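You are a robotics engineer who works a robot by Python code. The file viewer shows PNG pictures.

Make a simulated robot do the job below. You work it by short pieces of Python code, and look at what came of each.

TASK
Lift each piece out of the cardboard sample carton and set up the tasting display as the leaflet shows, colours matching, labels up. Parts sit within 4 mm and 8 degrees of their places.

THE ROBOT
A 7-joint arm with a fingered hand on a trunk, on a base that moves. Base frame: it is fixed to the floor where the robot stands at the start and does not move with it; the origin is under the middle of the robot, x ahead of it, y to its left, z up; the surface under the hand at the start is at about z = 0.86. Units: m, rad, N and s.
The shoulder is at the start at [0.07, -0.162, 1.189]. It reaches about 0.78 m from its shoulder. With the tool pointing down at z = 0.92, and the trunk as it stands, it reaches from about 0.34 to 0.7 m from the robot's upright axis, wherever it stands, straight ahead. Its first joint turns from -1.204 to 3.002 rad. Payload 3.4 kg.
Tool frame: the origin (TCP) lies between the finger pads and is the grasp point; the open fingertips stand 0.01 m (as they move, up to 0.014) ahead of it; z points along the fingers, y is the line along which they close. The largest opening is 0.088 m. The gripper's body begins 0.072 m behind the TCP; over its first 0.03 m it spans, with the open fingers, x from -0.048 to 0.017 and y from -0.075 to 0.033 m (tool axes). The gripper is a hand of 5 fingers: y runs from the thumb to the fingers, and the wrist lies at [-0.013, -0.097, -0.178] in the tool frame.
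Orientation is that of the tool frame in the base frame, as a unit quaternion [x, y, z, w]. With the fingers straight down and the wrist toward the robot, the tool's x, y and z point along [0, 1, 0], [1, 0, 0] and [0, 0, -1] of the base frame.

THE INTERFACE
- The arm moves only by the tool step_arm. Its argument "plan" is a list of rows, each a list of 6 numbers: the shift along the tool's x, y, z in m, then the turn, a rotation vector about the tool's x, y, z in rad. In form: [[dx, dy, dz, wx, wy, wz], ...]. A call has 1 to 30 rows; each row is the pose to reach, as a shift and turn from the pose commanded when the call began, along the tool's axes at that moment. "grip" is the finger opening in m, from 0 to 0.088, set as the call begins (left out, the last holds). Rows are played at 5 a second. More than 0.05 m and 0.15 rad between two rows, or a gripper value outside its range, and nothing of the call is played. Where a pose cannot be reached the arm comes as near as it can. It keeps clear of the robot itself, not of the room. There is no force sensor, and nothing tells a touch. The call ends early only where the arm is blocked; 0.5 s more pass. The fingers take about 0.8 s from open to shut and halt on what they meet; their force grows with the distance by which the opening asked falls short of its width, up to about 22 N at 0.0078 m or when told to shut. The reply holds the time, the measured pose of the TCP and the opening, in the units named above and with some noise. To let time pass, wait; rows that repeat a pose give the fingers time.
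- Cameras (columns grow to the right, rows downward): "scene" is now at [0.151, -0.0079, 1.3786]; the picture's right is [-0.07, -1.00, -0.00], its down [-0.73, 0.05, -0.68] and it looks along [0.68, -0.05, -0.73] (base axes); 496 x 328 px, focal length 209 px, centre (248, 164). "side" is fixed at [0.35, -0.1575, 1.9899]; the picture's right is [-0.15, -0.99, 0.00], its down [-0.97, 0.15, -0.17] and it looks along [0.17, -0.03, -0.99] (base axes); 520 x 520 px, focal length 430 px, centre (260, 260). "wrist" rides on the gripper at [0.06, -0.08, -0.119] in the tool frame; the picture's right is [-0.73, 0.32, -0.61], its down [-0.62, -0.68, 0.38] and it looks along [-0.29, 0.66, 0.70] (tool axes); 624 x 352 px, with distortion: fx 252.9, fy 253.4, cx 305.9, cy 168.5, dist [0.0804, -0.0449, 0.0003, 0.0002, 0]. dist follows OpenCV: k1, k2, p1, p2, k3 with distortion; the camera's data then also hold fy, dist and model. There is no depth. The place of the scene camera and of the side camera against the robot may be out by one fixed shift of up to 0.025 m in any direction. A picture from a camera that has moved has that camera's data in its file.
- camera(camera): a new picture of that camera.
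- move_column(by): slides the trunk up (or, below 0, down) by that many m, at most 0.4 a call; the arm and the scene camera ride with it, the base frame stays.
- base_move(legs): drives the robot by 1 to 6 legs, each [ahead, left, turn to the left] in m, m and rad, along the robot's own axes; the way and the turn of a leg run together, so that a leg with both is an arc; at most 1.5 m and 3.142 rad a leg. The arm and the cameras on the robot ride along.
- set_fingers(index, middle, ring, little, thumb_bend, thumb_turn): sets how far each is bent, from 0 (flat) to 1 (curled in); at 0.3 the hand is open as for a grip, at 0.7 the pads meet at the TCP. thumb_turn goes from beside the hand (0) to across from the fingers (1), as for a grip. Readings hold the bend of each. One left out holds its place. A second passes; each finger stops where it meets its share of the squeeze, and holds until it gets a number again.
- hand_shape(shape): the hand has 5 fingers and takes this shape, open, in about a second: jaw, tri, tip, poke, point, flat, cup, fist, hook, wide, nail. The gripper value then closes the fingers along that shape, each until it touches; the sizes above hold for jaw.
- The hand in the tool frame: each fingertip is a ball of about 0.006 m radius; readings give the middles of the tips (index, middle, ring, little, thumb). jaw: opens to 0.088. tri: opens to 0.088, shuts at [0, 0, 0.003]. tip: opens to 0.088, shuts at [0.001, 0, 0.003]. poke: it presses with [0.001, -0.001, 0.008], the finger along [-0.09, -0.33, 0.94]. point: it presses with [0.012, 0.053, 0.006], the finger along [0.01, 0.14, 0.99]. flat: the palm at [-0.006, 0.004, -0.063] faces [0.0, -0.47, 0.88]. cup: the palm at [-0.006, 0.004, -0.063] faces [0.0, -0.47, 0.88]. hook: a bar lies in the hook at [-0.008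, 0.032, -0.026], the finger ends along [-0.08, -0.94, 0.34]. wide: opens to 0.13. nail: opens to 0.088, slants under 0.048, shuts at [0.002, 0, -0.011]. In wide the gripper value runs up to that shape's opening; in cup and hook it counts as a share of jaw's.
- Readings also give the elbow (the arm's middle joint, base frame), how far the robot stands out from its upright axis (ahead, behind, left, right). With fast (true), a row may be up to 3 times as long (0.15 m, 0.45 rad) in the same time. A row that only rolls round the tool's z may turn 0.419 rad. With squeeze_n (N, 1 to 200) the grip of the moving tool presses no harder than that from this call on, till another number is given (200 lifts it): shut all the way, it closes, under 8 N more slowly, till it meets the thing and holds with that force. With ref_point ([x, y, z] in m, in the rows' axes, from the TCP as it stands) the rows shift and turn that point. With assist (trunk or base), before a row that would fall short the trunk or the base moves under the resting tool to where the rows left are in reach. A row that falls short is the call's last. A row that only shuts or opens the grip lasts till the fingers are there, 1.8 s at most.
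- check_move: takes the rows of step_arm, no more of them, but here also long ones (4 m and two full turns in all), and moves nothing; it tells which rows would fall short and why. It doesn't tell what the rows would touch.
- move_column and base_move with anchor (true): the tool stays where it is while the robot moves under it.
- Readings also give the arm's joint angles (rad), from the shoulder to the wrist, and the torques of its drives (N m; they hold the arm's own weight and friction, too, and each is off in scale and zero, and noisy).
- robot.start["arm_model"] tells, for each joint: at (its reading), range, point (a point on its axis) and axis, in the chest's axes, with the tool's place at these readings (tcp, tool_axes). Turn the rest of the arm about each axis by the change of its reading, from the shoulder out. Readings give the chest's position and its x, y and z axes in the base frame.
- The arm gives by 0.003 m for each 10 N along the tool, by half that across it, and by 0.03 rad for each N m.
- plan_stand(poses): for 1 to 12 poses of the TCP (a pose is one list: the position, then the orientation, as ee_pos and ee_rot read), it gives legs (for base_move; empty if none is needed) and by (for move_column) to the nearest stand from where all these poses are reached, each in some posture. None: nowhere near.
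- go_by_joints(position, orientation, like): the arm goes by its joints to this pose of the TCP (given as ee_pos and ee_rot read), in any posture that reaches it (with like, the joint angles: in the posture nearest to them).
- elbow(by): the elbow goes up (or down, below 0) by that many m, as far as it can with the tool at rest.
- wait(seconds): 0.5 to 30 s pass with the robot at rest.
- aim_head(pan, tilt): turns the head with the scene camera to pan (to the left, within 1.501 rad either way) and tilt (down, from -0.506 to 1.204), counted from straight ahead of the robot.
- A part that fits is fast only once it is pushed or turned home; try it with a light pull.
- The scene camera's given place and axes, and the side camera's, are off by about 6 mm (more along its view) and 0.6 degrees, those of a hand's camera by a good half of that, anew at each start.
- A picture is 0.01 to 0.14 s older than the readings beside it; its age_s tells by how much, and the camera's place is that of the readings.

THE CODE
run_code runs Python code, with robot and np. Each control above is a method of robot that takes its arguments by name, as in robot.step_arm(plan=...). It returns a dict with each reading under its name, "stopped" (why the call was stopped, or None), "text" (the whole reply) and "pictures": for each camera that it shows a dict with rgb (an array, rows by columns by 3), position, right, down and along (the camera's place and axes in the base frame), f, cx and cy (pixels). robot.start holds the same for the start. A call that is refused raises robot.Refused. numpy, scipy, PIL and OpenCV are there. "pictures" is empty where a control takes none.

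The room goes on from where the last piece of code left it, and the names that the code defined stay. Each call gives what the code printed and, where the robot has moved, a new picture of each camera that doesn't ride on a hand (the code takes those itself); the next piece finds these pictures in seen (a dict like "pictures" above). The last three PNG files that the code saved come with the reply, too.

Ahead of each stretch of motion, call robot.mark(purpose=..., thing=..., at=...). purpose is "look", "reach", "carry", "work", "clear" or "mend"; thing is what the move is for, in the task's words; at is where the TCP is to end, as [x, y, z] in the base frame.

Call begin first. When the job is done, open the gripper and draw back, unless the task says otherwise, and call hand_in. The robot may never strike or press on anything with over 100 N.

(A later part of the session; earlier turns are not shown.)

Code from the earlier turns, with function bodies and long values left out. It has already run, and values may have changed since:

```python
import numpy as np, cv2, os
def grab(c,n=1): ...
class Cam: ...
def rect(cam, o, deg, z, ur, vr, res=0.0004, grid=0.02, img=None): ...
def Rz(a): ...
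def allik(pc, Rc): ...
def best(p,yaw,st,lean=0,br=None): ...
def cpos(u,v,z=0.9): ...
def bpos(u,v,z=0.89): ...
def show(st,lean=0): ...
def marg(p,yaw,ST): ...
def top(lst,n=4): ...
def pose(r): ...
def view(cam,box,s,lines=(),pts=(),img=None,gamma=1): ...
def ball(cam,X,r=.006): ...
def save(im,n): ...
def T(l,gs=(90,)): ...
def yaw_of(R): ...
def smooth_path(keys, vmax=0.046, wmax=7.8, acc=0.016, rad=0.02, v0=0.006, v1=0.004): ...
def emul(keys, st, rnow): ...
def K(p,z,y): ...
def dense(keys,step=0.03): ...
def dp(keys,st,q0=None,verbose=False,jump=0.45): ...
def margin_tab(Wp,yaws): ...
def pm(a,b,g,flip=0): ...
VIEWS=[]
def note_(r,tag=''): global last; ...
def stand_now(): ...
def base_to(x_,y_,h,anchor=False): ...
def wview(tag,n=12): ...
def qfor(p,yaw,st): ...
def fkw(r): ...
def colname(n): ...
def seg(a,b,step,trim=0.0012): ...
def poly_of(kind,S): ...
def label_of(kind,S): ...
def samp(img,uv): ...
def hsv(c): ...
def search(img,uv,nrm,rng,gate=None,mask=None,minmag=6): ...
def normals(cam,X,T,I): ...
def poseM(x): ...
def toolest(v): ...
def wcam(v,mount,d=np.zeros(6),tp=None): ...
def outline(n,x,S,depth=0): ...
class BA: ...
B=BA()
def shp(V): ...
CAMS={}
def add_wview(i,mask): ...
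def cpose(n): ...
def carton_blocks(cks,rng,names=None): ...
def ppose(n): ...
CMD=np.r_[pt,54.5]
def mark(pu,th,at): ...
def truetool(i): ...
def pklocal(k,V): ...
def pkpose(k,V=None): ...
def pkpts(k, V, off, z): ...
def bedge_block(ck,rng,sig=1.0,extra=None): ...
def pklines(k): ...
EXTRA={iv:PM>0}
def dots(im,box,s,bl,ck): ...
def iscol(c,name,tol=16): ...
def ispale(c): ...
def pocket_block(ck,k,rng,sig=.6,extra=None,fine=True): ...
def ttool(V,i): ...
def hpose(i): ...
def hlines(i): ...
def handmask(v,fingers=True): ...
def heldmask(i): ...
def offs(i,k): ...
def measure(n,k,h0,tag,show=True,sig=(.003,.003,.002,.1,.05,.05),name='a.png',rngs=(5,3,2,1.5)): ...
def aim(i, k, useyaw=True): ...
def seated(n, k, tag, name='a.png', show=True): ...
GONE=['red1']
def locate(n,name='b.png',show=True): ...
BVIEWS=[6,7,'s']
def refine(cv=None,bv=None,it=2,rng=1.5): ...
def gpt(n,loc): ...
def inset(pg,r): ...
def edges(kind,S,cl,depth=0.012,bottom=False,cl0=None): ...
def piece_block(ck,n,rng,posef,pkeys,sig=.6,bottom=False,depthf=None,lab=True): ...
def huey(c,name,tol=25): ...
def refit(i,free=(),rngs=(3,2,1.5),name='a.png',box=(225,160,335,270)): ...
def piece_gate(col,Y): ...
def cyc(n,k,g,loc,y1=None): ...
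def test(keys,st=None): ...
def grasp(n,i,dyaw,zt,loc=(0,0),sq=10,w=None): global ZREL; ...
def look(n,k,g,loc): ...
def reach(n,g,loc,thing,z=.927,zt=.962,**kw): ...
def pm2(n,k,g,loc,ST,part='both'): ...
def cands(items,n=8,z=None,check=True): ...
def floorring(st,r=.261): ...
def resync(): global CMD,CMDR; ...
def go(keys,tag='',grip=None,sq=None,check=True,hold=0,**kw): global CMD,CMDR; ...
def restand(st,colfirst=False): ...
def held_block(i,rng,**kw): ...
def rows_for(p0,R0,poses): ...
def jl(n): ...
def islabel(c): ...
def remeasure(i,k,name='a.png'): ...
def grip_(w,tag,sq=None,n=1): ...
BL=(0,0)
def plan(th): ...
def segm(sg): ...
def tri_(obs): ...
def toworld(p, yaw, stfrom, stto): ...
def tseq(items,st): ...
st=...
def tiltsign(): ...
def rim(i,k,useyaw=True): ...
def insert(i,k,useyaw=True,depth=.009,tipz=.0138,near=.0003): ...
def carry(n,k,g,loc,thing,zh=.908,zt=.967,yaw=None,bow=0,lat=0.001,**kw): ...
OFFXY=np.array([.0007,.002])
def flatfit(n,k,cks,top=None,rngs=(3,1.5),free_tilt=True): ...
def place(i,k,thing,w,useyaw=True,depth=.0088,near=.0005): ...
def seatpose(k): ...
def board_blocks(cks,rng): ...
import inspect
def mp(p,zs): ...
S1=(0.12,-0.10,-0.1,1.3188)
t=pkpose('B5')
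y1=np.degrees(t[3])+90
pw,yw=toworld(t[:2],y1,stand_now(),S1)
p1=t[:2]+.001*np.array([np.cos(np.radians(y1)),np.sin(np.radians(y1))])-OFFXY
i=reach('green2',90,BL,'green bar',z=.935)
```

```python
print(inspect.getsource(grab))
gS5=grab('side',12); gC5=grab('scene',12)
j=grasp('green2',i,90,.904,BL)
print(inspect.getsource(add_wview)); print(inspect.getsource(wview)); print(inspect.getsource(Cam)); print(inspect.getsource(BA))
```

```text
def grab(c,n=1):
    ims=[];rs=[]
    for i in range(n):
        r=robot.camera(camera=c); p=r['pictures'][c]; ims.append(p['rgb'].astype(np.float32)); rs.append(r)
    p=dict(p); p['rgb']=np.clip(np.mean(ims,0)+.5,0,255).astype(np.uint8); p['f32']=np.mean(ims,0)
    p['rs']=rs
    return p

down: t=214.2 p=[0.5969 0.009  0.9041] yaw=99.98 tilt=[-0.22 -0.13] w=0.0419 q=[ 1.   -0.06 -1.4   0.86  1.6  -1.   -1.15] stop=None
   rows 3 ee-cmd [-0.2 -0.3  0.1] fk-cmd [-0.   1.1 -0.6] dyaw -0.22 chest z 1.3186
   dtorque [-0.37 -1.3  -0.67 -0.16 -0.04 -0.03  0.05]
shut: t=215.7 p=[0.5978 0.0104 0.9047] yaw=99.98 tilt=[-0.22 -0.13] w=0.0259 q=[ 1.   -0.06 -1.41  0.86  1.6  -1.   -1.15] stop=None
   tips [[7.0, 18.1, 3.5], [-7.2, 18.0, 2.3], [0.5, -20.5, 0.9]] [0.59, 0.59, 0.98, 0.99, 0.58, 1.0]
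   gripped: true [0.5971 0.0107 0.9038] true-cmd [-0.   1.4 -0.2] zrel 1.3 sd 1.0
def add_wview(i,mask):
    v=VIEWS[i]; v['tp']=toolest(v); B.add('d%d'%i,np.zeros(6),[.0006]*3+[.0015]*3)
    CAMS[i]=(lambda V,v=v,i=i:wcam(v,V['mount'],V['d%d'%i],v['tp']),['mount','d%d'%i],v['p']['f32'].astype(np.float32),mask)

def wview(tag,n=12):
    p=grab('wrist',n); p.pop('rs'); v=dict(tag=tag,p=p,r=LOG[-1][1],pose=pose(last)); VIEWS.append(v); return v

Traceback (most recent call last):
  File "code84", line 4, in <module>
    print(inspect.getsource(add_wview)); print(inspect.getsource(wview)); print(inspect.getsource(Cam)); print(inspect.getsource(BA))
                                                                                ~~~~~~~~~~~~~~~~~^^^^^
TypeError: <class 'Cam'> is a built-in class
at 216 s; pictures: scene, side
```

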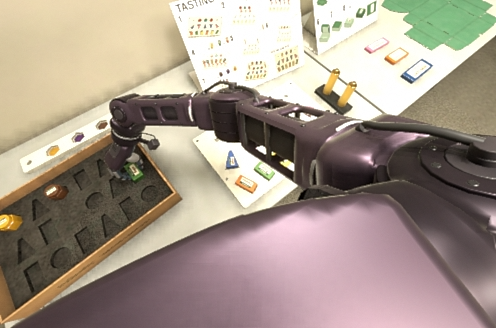

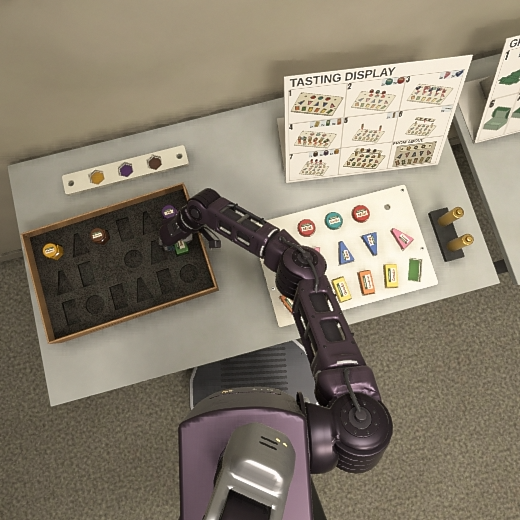

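```python
i=carry('green2','B6',90,BL,'green bar',zh=.907)
```

```text
carry: t=220.5 p=[ 0.4385 -0.581   0.9083] yaw=73.79 tilt=[-0.15 -0.21] w=0.0254 q=[ 0.66  1.25 -1.21  1.03  2.32 -1.18 -2.01] stop=None
   rows 18 ee-cmd [1.3 1.  1.3] fk-cmd [-0.6 -0.5  2. ] dyaw 0.11 chest z 1.3194
view 77: h [-2.1 -1.   1.3] [-90.2   0.3  -0.3] n 129 res 0.15 | d [ 0.1  1.7  0.4  1.4 -0.8 -0.4] n 722 res 0.25
   pocket-piece mm [ -0.59   1.24 -11.71] dyaw -0.02 tilt [ 0.3 -0.2] true-cmd [0.8 2.1 1.8]
   tips [[8.6, 18.2, 3.2], [-7.8, 18.3, 3.2], [0.5, -20.5, 0.9]]
at 220 s; pictures: scene, side, a.png
```

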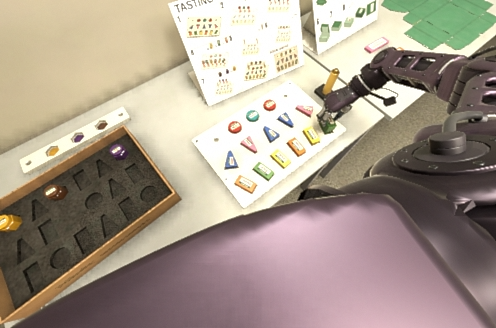

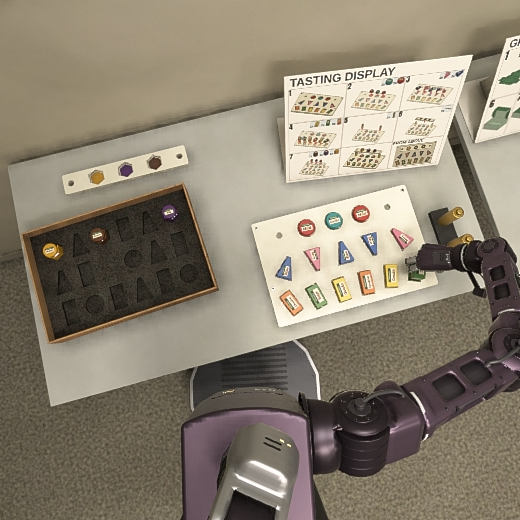

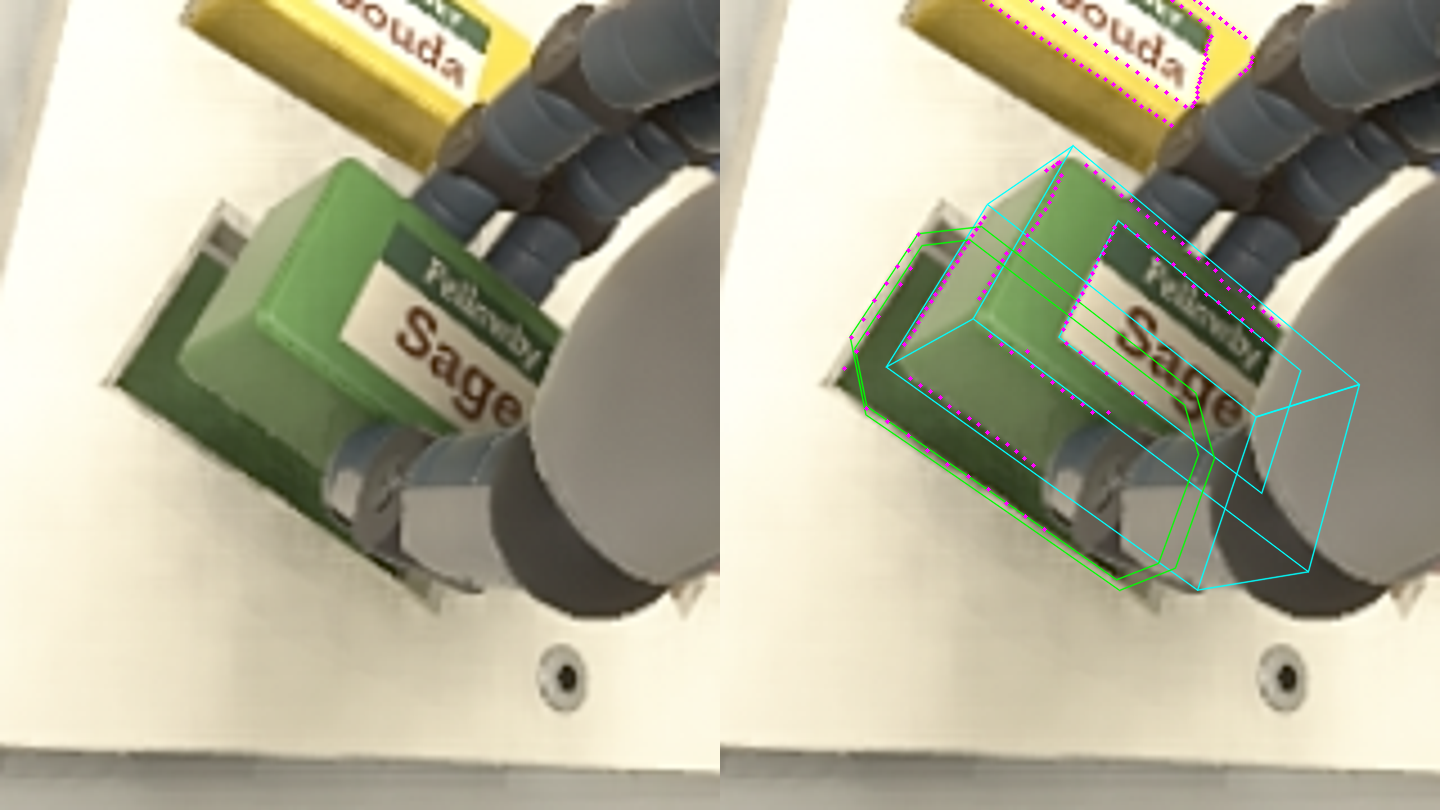

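```python
place(i,'B6','green bar',.042)
from PIL import Image
save(Image.fromarray(VIEWS[i]['p']['rgb']).resize((1248,704),Image.LANCZOS),'b.png')
```

```text
rim: t=221.5 p=[ 0.4384 -0.5809  0.8984] yaw=73.56 tilt=[-0.15 -0.21] w=0.0254 q=[ 0.65  1.23 -1.21  1.    2.32 -1.18 -2.03] stop=None
   rows 3 ee-cmd [ 1.8 -0.1  0.1] fk-cmd [ 0.9 -1.2  2.1] dyaw 0.16 chest z 1.3194
view 78: h [-2.1 -1.1  1.2] [-90.    0.5  -0.3] n 129 res 0.14 | d [ 0.7  2.2  0.4  1.5 -0.9  0.3] n 683 res 0.23
   pocket-piece mm [-1.35  0.29 -2.69] dyaw -0.17 tilt [ 0.4 -0.4] true-cmd [2.1 1.7 1.6]
in: t=222.7 p=[ 0.436  -0.5802  0.8877] yaw=73.09 tilt=[-0.13 -0.1 ] w=0.0254 q=[ 0.62  1.21 -1.2   0.96  2.33 -1.17 -2.06] stop=None
   rows 4 ee-cmd [1.2 0.2 0.9] fk-cmd [-0.5 -1.8  2.2] dyaw -0.19 chest z 1.3193
   dtorque [-0.87  0.18  0.03  0.09 -0.04 -0.04  0.04] planned depth 8.8
view 79: h [-2.1 -1.4  1.1] [-89.9  -0.1  -0.3] n 97 res 0.19 | d [ 0.2  0.9  0.7  0.7 -0.3  1.1] n 631 res 0.21
   pocket-piece mm [1.55 1.77 8.26] dyaw 0.13 tilt [-0.  -0.2] true-cmd [ 0.5 -0.   2.2]
open: t=224.2 p=[ 0.4357 -0.5799  0.8873] yaw=73.09 tilt=[-0.13 -0.1 ] w=0.0412 q=[ 0.62  1.21 -1.2   0.96  2.33 -1.16 -2.06] stop=None
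   tips [[8.2, 26.9, 4.0], [-7.7, 27.3, 4.1], [0.0, -27.9, 3.2]] [0.5, 0.51, 0.96, 0.98, 0.51, 1.0]
   seated green2 in B6: top-pocket mm [-1.57 -1.53 14.65] dyaw 0.12 tilt [0.1 0.2] n 106
   flat fit green2 B6 [-0.84 -1.34 13.98] [-0.2 -0.2  0.5] n 111 res 0.21
Traceback (most recent call last):
  File "code86", line 3, in <module>
    save(Image.fromarray(VIEWS[i]['p']['rgb']).resize((1248,704),Image.LANCZOS),'b.png')
    ~~~~^^^^^^^^^^^^^^^^^^^^^^^^^^^^^^^^^^^^^^^^^^^^^^^^^^^^^^^^^^^^^^^^^^^^^^^^^^^^^^^^
  File "code12", line 18, in save
    def save(im,n): Image.fromarray(im).save(n)
                    ~~~~~~~~~~~~~~~^^^^
TypeError: a bytes-like object is required, not 'Image'
at 224 s; pictures: scene, side, c.png, a.png
```

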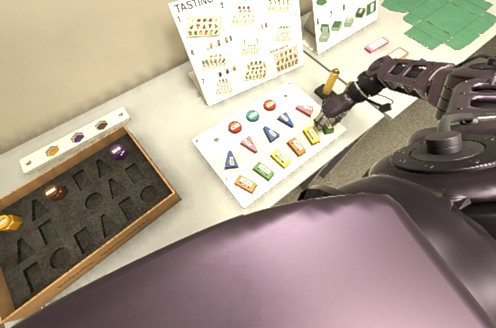

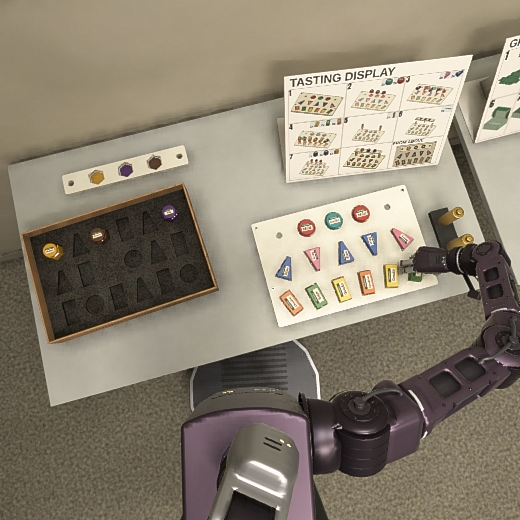

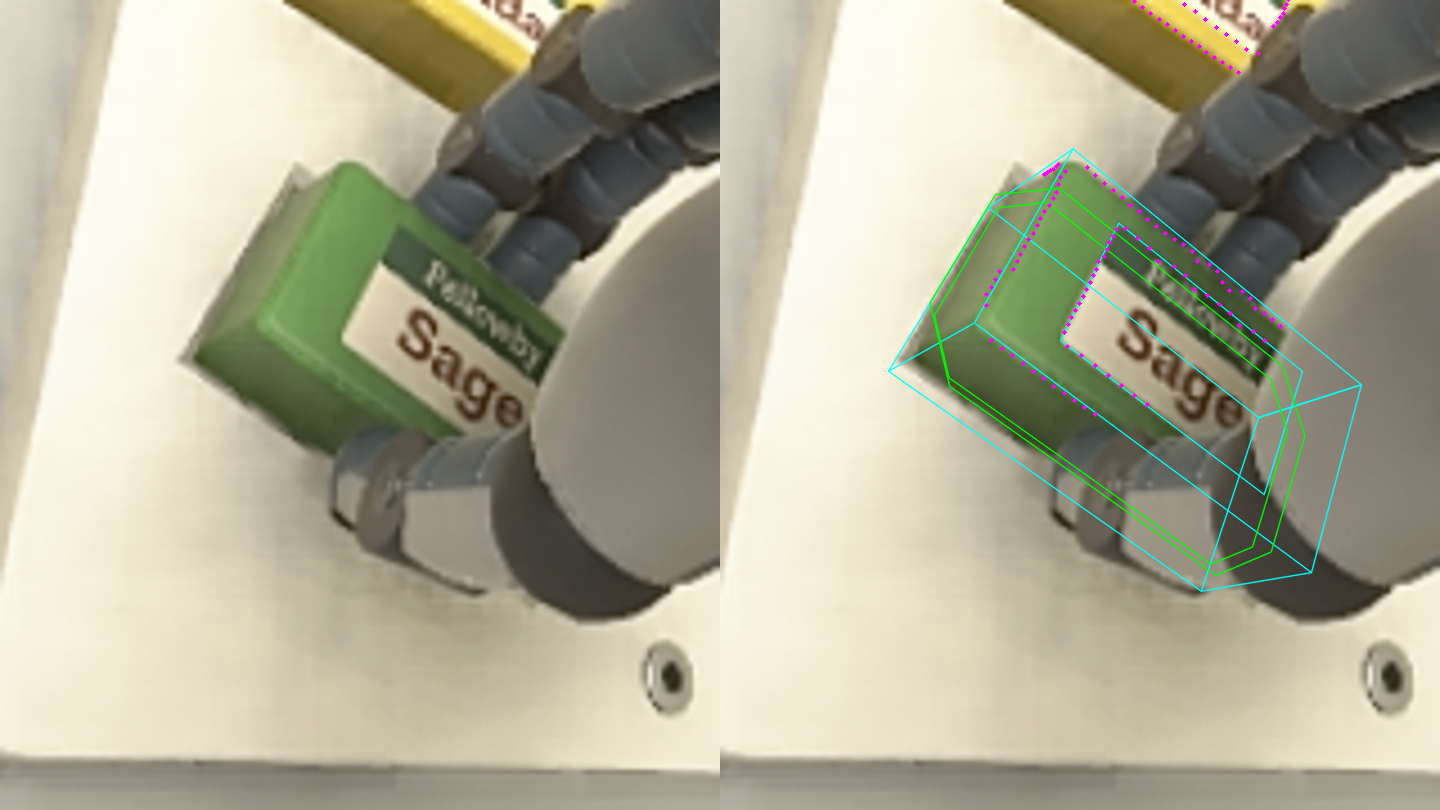

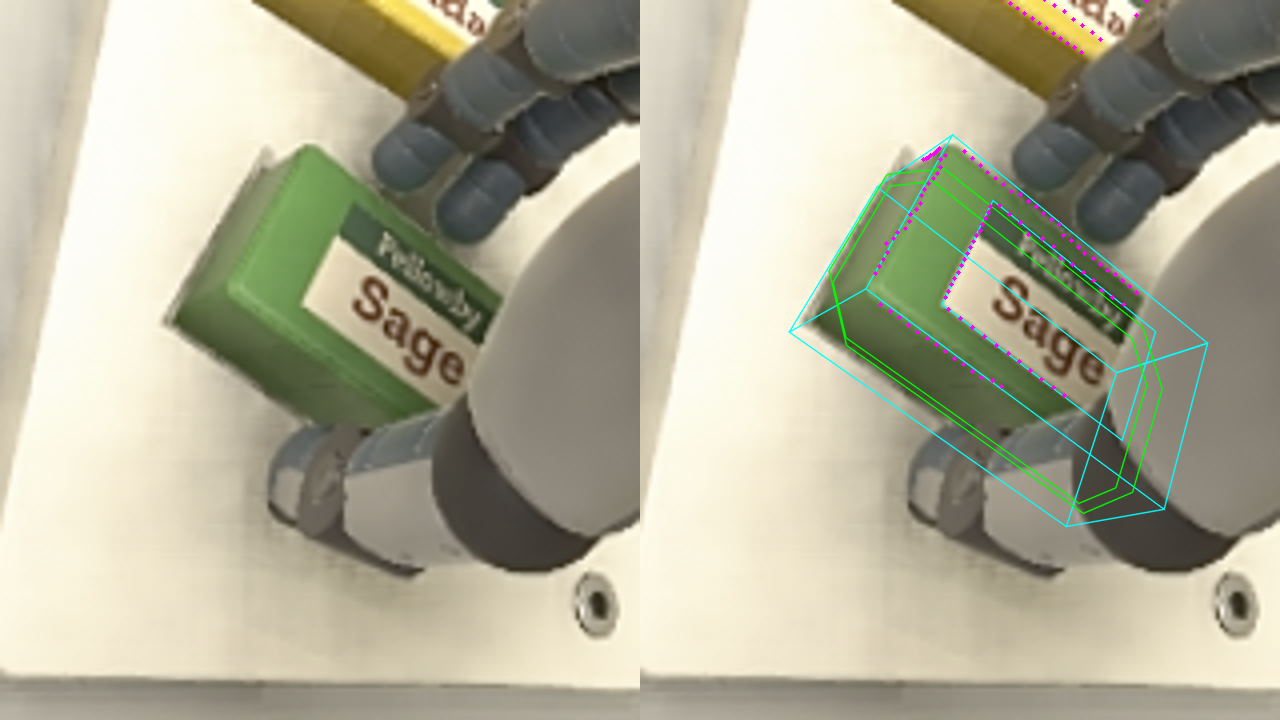

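```python
save(cv2.resize(VIEWS[77]['p']['rgb'],None,fx=2,fy=2,interpolation=cv2.INTER_CUBIC),'a.png')
save(cv2.resize(VIEWS[37]['p']['rgb'],None,fx=2,fy=2,interpolation=cv2.INTER_CUBIC),'b.png')
```

```text
at 224 s; pictures: a.png, b.png
```

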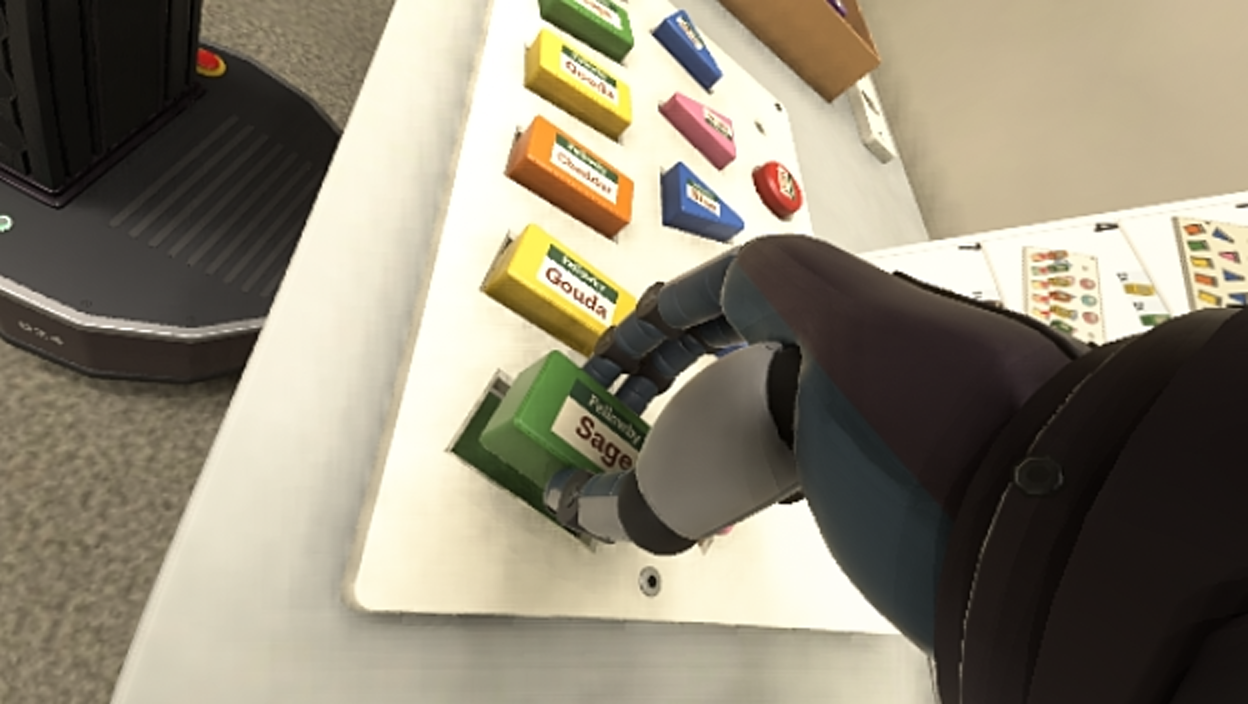

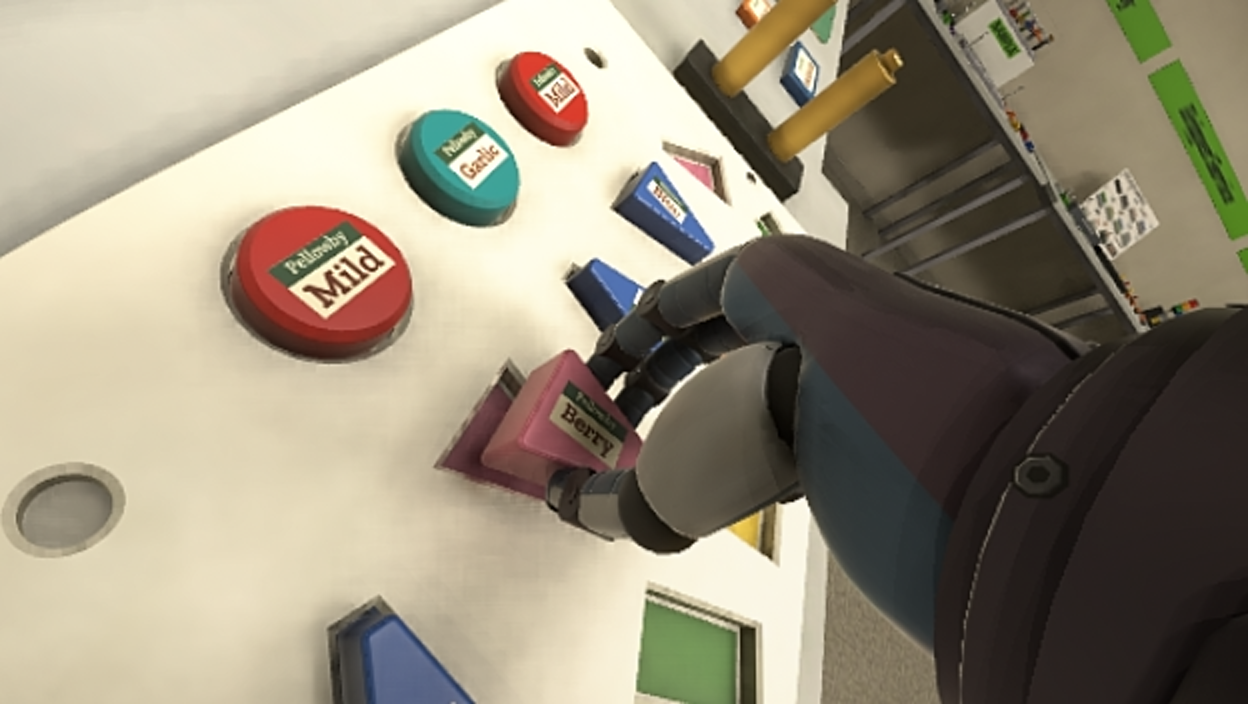

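```python
c=CAMS[37][0](B.v)
H1=pkpose('H1'); print(H1,pkpose('H2'))
save(np.concatenate([rect(c,H1[:2],6.16,H1[2],(-.02,.02),(-.02,.02),res=.00006,grid=.005),rect(CAMS[6][0](B.v),H1[:2],6.16,H1[2],(-.02,.02),(-.02,.02),res=.00006,grid=.005)],1),'a.png')
save(view(c,(325,0,465,110),9,gamma=.8),'b.png')
```

```text
[ 0.582  -0.2499  0.8744  0.1075] [ 0.6136 -0.5422  0.8744  0.1075]
at 224 s; pictures: a.png, b.png
```

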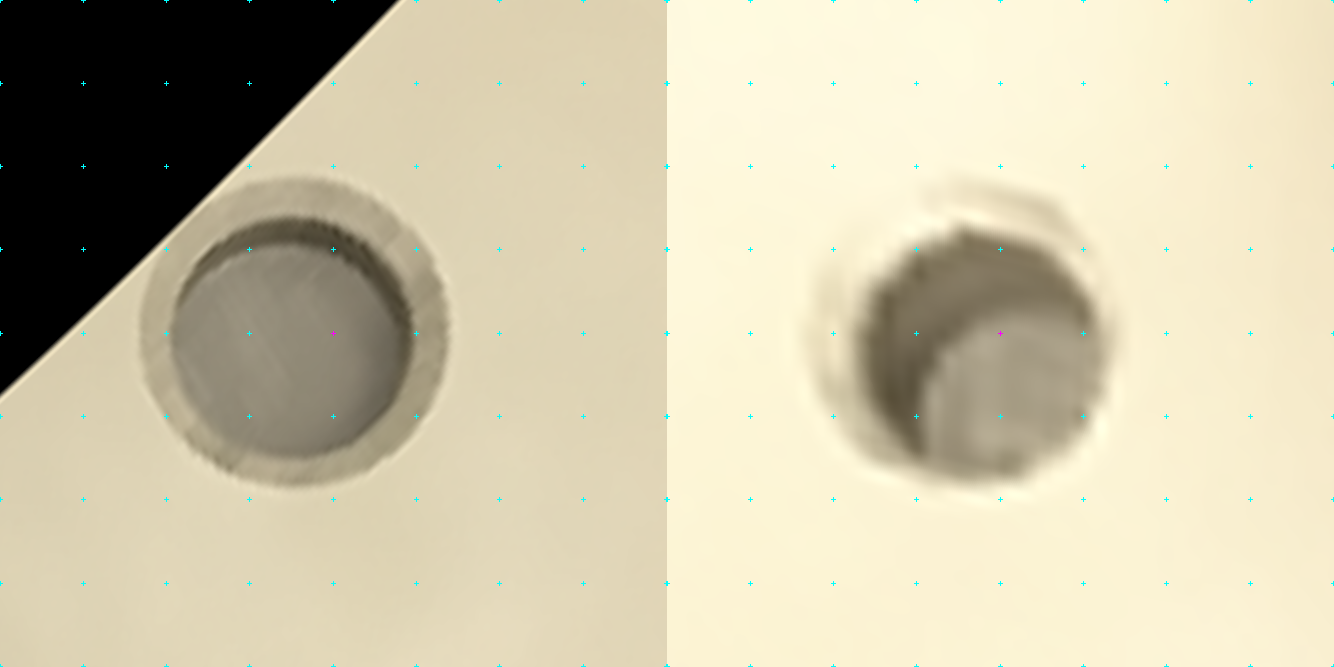

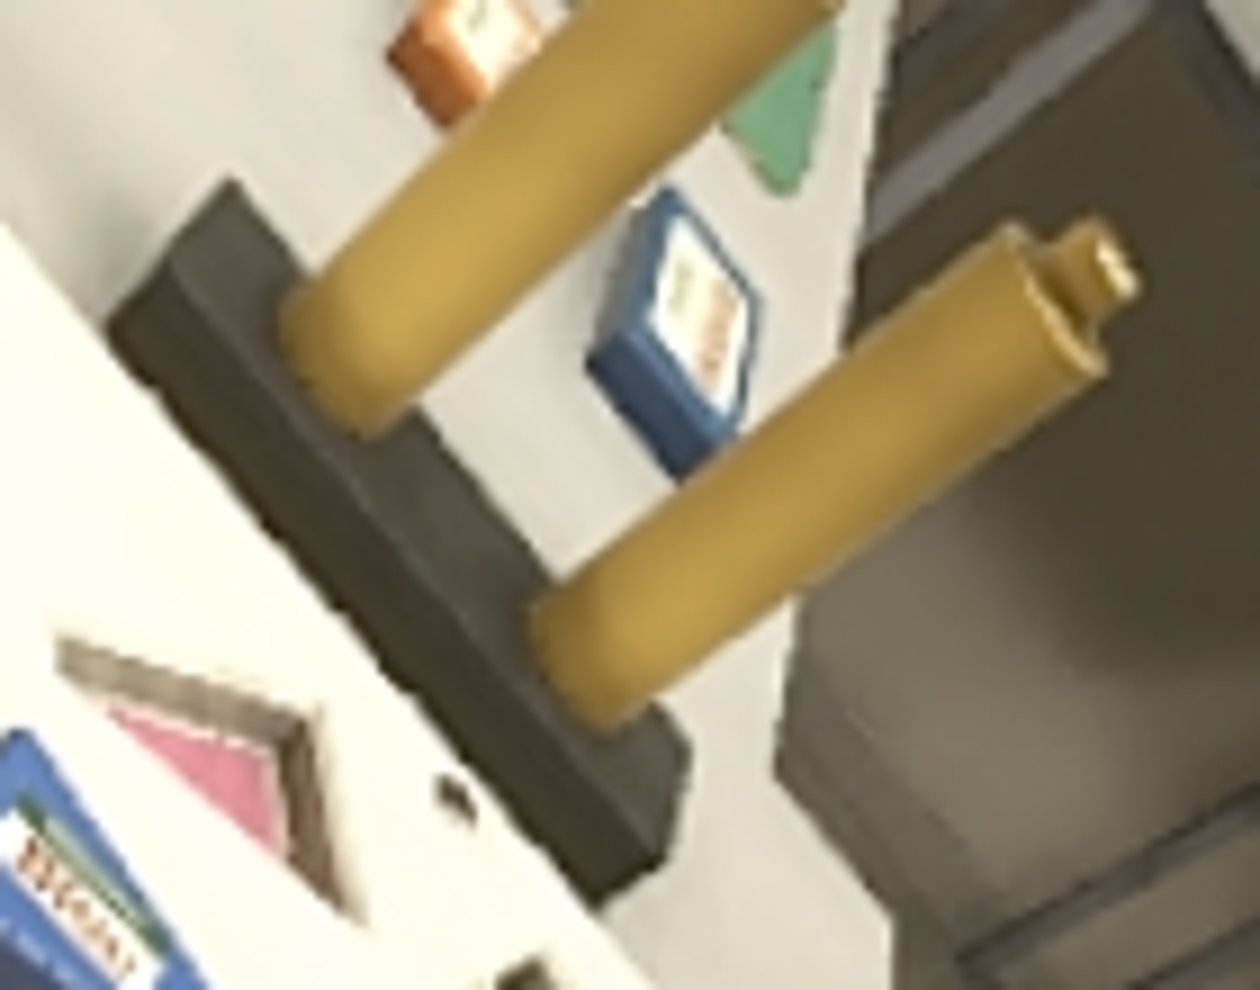

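```python
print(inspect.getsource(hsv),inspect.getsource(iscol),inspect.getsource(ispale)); print(B.v['lay'],B.prior['lay'],B.v['pk'],B.prior['board'])
print(np.round(np.array(last['fingertips'])*1e3,1))
def brass(a):
    h=hsv(a); return (h[...,0]>25)&(h[...,0]<52)&(h[...,1]>.42)&(h[...,2]>.2)
print(hsv(VIEWS[37]['p']['f32'][50,420][None,None]),hsv(VIEWS[37]['p']['f32'][70,386][None,None]),hsv(VIEWS[37]['p']['f32'][50,440][None,None]))
def circ(r,z,a=None):
    a=np.linspace(0,2*np.pi,49) if a is None else a; return np.stack([r*np.cos(a),r*np.sin(a),np.full(len(a),z)],1)
def postpts(V,posef,cam):
    # local frame: origin at the middle of the upper shoulder, z up
    p,R=posef(V); Rb,L,rp,lp,rl,ll=V['pshape']; c=(cam.pos-p)@R; a0=np.arctan2(c[1],c[0]); d=np.hypot(c[0],c[1]); out={}
    for nm,r,z0,z1,n in (('b',Rb,-L+.002,-.002,30),('p',rp,.001,lp-.002,6)):
        for s in (1,-1):
            a=a0+s*np.arccos(r/d); zs=np.linspace(z0,z1,n); X=np.stack([np.full(n,r*np.cos(a)),np.full(n,r*np.sin(a)),zs],1)
            out[nm+str(s)]=(X,np.tile([0,0,1.],(n,1)),X*[0,0,1])
    for nm,r,z,aa in (('bot',Rb,-L,np.linspace(-1.2,1.2,20)),('top',Rb-.0003,0,np.pi+np.linspace(-1.3,1.3,20)),('tip',rp-.0007,lp,np.pi+np.linspace(-1.1,1.1,10)),('low',rl,-L-ll,np.linspace(-.7,.7,8))):
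        X=circ(r,z,a0+aa); out[nm]=(X,np.cross([0,0,1.],X/r),X*[.5,.5,1])
    return {k:(X@R.T+p,T@R.T,I@R.T+p) for k,(X,T,I) in out.items()}
def post_block(ck,posef,keys,rng,sig=.6,parts=('b1','b-1','p1','p-1','bot','top','tip'),extra=None):
    camf,cks,img,mask=CAMS[ck]
    if extra is not None: mask=extra if mask is None else mask|extra
    def model(V):
        cam=camf(V); o=postpts(V,posef,cam); return cam,[np.concatenate([o[k][j] for k in parts]) for j in range(3)]
    cam,(X,T,I)=model(B.v); uv,nr=normals(cam,X,T,I); ob,ok=search(img,uv,nr,rng,lambda a,b:brass(a)&~brass(b),mask)
    if ok.sum()<5: return None
    ob,nr=ob[ok],nr[ok]
    def f(V):
        cam,(X,_,_)=model(V); return ((cam.proj(X[ok])-ob)*nr).sum(1)
    f.ob=ob; f.ck=ck; f.n='post'
    return (f,cks+keys+['pshape'],sig)
def postlines(posef,cam,low=False):
    p,R=posef(B.v); Rb,L,rp,lp,rl,ll=B.v['pshape']; o=postpts(B.v,posef,cam)
    return [o[k][0] for k in ('b1','b-1','p1','p-1')]+[circ(r,z)@R.T+p for r,z in ((Rb,0),(Rb,-L),(rp,lp))+(((rl,-L-ll),) if low else ())]
def wpose(k): return lambda V:poseM(np.r_[V[k][:3],0,V[k][3:5]])
B.add('pshape',[.011,.086,.005,.010,.0068,.011],[.002,.006,.002,.003,.0005,.003])
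B.add('post1',[.552,-.684,.962,0,0],[.005,.005,.005,.004,.004]); B.add('post2',[.482,-.690,.962,0,0],[.005,.005,.005,.004,.004])
CAMS['s5']=(CAMS['s'][0],CAMS['s'][1],gS5['f32'].astype(np.float32),None)
c=CAMS[37][0](B.v); cs=CAMS['s5'][0](B.v)
save(view(c,(325,0,465,110),8,postlines(wpose('post1'),c)+postlines(wpose('post2'),c),gamma=.8),'a.png')
save(view(cs,(420,195,490,270),12,postlines(wpose('post1'),cs)+postlines(wpose('post2'),cs),img=gS5['rgb'],gamma=.8),'b.png')
```

```text
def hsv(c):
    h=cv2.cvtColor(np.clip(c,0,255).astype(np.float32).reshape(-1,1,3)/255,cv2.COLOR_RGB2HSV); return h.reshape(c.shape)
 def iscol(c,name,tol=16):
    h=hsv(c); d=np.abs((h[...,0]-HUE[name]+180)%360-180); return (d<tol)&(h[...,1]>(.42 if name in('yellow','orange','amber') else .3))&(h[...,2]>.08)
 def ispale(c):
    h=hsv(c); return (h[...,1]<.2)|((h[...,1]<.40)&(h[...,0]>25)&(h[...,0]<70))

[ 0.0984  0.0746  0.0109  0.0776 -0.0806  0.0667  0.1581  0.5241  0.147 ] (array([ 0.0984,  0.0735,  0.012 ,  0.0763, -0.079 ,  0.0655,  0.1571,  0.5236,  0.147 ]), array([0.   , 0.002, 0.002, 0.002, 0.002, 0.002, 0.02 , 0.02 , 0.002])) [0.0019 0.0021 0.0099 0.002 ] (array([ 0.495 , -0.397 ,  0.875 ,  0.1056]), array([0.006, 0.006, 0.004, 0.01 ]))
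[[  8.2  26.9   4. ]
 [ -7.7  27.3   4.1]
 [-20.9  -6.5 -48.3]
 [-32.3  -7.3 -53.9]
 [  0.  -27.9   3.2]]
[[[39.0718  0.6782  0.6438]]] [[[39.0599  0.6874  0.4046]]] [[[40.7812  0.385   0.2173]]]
at 224 s; pictures: a.png, b.png
```

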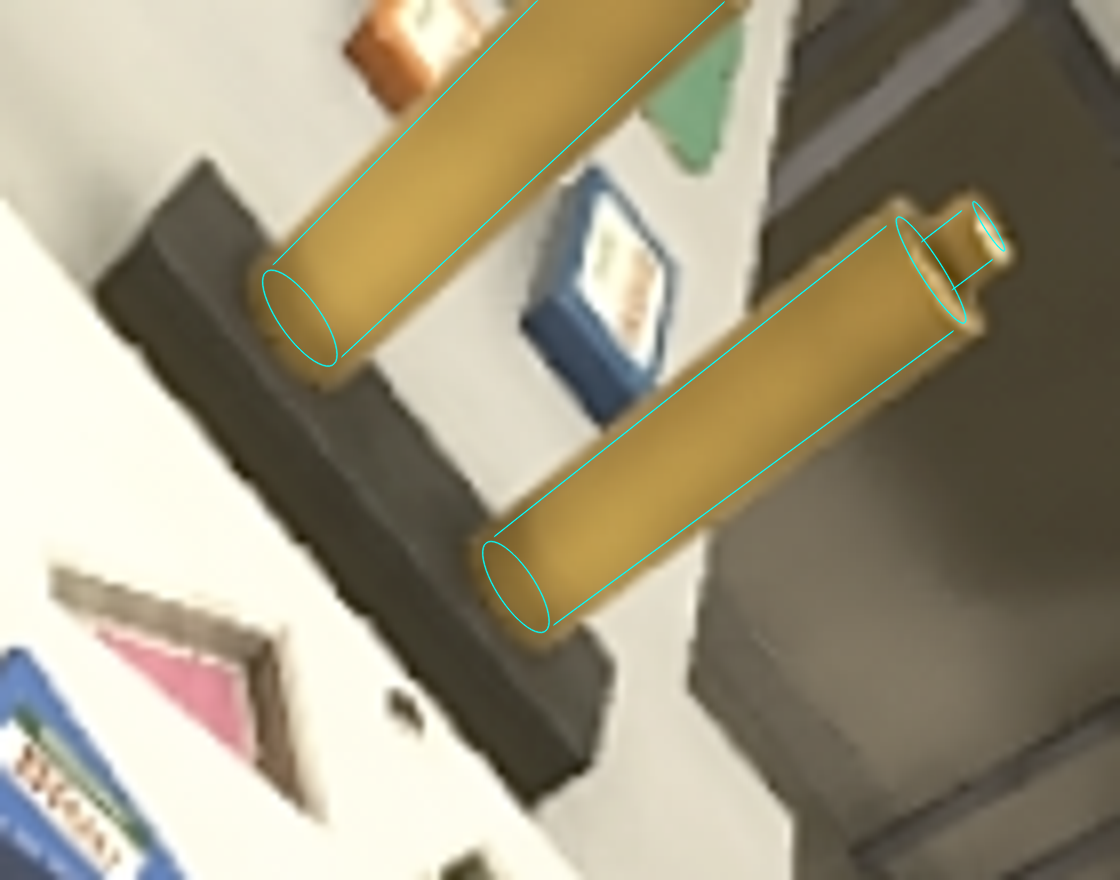

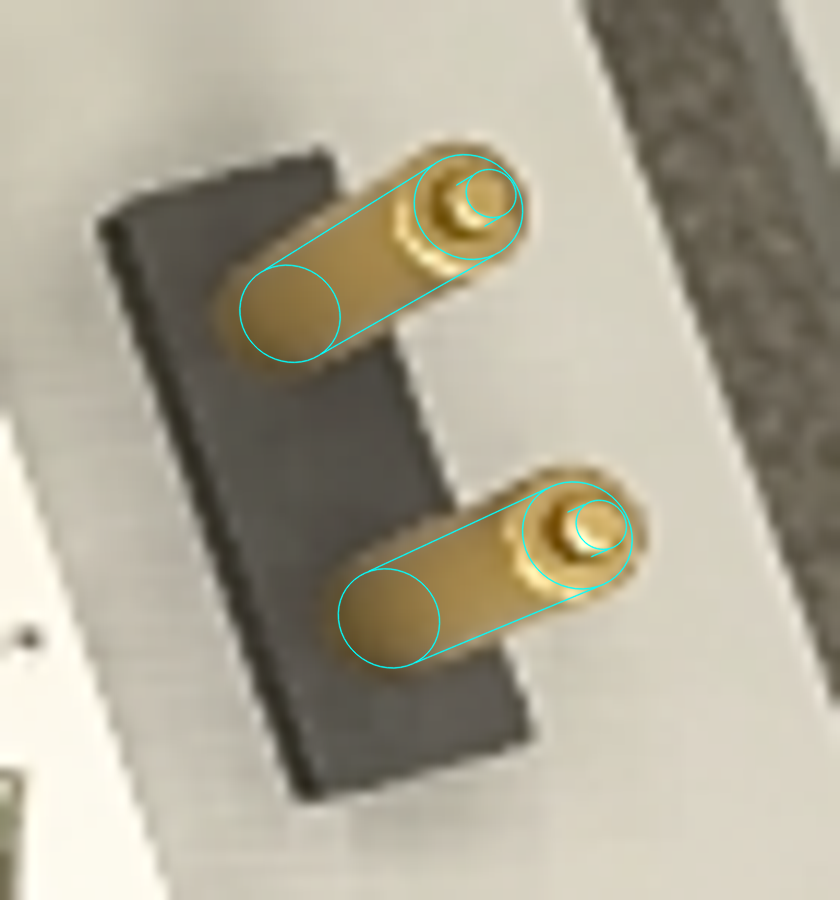

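```python
B.add('pshape',[.014,.086,.007,.010,.007,.010],[.002,.006,.001,.003,.0005,.003])
for rng in (3,2,1.5,1.5):
    bl=[post_block(ck,wpose(k),[k],rng) for ck in (37,38,39,'s5') if ck in CAMS for k in ('post1','post2')]; bl=[b for b in bl if b]
    for it in range(2): rr=B.step(bl,['pshape','post1','post2'])
print([(b[0].ck,len(b[0].ob),round(np.median(np.abs(r)),2)) for b,r in zip(bl,rr)])
for k in ('pshape','post1','post2'): print(k,np.round(B.v[k]*1e3,1),np.round(B.sd[k]*1e3,2))
B.add('hole',[.00925,.00725,.002],[.001,.001,.0005]); B.add('H1',[0,0],[.0003,.0003]); B.add('H2',[0,0],[.0003,.0003])
def hole_block(ck,cf,keys,rng,shape='hole',sig=.6,extra=None):
    camf,cks,img,mask=CAMS[ck]
    if ck in EXTRA: mask=EXTRA[ck] if mask is None else mask|EXTRA[ck]
    if extra is not None: mask=extra if mask is None else mask|extra
    a=np.linspace(0,2*np.pi,32,endpoint=False)
    def model(V):
        p,R=cf(V); ro,ri,dz=V[shape]; return camf(V),np.array([circ(ro,0,a),circ(ri,-dz,a)])@R.T+p,p
    cam,X,p=model(B.v); q=(p-cam.pos)@cam.R
    if q[2]<.03 or abs(q[0]/q[2])>1.3 or abs(q[1]/q[2])>.75: return None
    N=circ(1,0,a); uv0,nr=normals(cam,X[0],np.cross([0,0,1.],N),X[0]-N*.003); uv=cam.proj(X); t=((uv[1]-uv0)*nr).sum(1); i=np.arange(len(a)); lum=lambda a:a.sum(-1)
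    sel=(t<0).astype(int); ob,ok=search(img,uv[sel,i],nr,rng,lambda a,b:ispale(b)&(lum(b)>1.15*lum(a))&~brass(a),mask); S_,I_,O_=[sel[ok]],[i[ok]],[ob[ok]]
    if rng<=2:
        ob,ok=search(img,uv[0],nr,1.25,lambda a,b:ispale(a)&ispale(b)&(lum(b)>1.03*lum(a)),mask,minmag=4); ok&=t<-2.5; S_.append(0*sel[ok]); I_.append(i[ok]); O_.append(ob[ok])
    sel,ii,ob=map(np.concatenate,(S_,I_,O_))
    if len(ii)<6: return None
    def f(V):
        cam,X,_=model(V); return ((cam.proj(X[sel,ii])-ob)*nr[ii]).sum(1)
    f.ob=ob; f.ck=ck; f.n='hole'; return (f,cks+keys+[shape],sig)
def hcen(k):
    def f(V):
        x=pkpose(k,V); return x[:3]+Rz(x[3])@np.r_[V[k],0],np.eye(3)
    return f
B.v['lay'][8]=.1488; B.prior['lay'][0][8]=.1488
for rng in (3,2,1.5):
    bl=[hole_block(ck,hcen(k),['lay',k],rng) for ck in sorted(set(BVIEWS+[6])) if ck in CAMS for k in('H1','H2')]; bl=[b for b in bl if b]
    B.prior['H1']=(np.zeros(2),np.array([.002,.002])); B.prior['H2']=B.prior['H1']
    for it in range(2): rr=B.step(bl,['hole','H1','H2'])
print([(b[0].ck,b[1][-2],len(b[0].ob),round(np.median(np.abs(r)),2)) for b,r in zip(bl,rr)])
print(B.v['hole']*1e3,B.v['H1']*1e3,B.v['H2']*1e3,B.sd['H1']*1e3,B.sd['H2']*1e3)
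st=np.array([stand_now()])
for nm,p in (('P2',B.v['post2']),('P1',B.v['post1']),('H1',H1),('H2',pkpose('H2'))): print(nm,[(y,round(float(min(marg([p[0],p[1],z],y,st)[0] for z in (.94,.99))),2)) for y in range(-10,101,10)])
save(view(c,(325,0,465,110),8,postlines(wpose('post1'),c)+postlines(wpose('post2'),c),gamma=.8),'a.png')
save(view(cs,(420,195,490,270),12,postlines(wpose('post1'),cs)+postlines(wpose('post2'),cs),img=gS5['rgb'],gamma=.8),'b.png')
```

```text
[(37, 68, np.float64(0.2)), (37, 73, np.float64(0.2)), (38, 54, np.float64(0.13)), (38, 66, np.float64(0.16)), (39, 50, np.float64(0.16)), (39, 59, np.float64(0.12)), ('s5', 122, np.float64(0.16)), ('s5', 122, np.float64(0.28))]
pshape [13.8 87.5 10.9  7.3  7.  10. ] [0.06 0.4  0.29 0.43 0.5  3.  ]
post1 [ 551.8 -682.2  962.1    1.     2.2] [0.15 0.35 0.46 3.54 2.48]
post2 [ 482.1 -689.6  962.4    0.7   -1. ] [0.16 0.33 0.39 3.56 2.72]
Traceback (most recent call last):
  File "code90", line 32, in <module>
    bl=[hole_block(ck,hcen(k),['lay',k],rng) for ck in sorted(set(BVIEWS+[6])) if ck in CAMS for k in('H1','H2')]; bl=[b for b in bl if b]
                                                       ~~~~~~^^^^^^^^^^^^^^^^^
TypeError: '<' not supported between instances of 'str' and 'int'
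at 224 s; pictures: none, as the robot has not moved
```

```python
B.add('pshape',[.0138,.0875,.007,.010,.007,.010],[.001,.002,.0005,.002,.0005,.003])
for rng in (3,2,1.5):
    bl=[hole_block(ck,hcen(k),['lay',k],rng) for ck in sorted(set(b for b in BVIEWS+[6] if not isinstance(b,str))) if ck in CAMS for k in('H1','H2')]; bl=[b for b in bl if b]
    B.prior['H1']=(np.zeros(2),np.array([.002,.002])); B.prior['H2']=B.prior['H1']
    for it in range(2): rr=B.step(bl,['hole','H1','H2'])
print([(b[0].ck,b[1][-2],len(b[0].ob),round(float(np.median(np.abs(r))),2)) for b,r in zip(bl,rr)])
print(B.v['hole']*1e3,B.v['H1']*1e3,B.v['H2']*1e3,B.sd['H1']*1e3,B.sd['H2']*1e3)
st=np.array([stand_now()])
for nm,p in (('P2',B.v['post2']),('P1',B.v['post1']),('H1',H1),('H2',pkpose('H2'))): print(nm,[(y,round(float(min(marg([p[0],p[1],z],y,st)[0] for z in (.94,.99))),2)) for y in range(-10,101,10)])
save(view(c,(325,0,465,110),8,postlines(wpose('post1'),c)+postlines(wpose('post2'),c),gamma=.8),'a.png')
save(view(cs,(420,195,490,270),12,postlines(wpose('post1'),cs)+postlines(wpose('post2'),cs),img=gS5['rgb'],gamma=.8),'b.png')
save(view(cs,(275,50,480,190),7,img=gS5['rgb']),'c.png')
```

```text
[(6, 'H1', 45, 0.11), (7, 'H1', 47, 0.11), (11, 'H1', 47, 0.12), (15, 'H2', 50, 0.13), (31, 'H2', 46, 0.21), (37, 'H1', 60, 0.17), (37, 'H2', 23, 0.26), (43, 'H2', 30, 0.15), (48, 'H1', 45, 0.16), (71, 'H2', 18, 0.17), (77, 'H1', 23, 0.14)]
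[9.2522 7.3585 2.2729] [0.0679 0.514 ] [ 0.0956 -0.5514] [0.0377 0.0346] [0.0667 0.0613]
P2 [(-10, 0.13), (0, 0.17), (10, 0.22), (20, 0.19), (30, 0.03), (40, -0.16), (50, -0.33), (60, -0.46), (70, -0.5), (80, -0.5), (90, -0.5), (100, -0.5)]
P1 [(-10, 0.39), (0, 0.27), (10, 0.1), (20, -0.09), (30, -0.28), (40, -0.44), (50, -0.49), (60, -0.5), (70, -0.5), (80, -0.5), (90, -0.5), (100, -0.5)]
H1 [(-10, 0.28), (0, 0.37), (10, 0.45), (20, 0.49), (30, 0.53), (40, 0.59), (50, 0.64), (60, 0.67), (70, 0.68), (80, 0.67), (90, 0.61), (100, 0.51)]
H2 [(-10, 0.48), (0, 0.49), (10, 0.49), (20, 0.49), (30, 0.44), (40, 0.28), (50, 0.09), (60, -0.09), (70, -0.26), (80, -0.42), (90, -0.48), (100, -0.5)]
at 224 s; pictures: a.png, b.png, c.png
```

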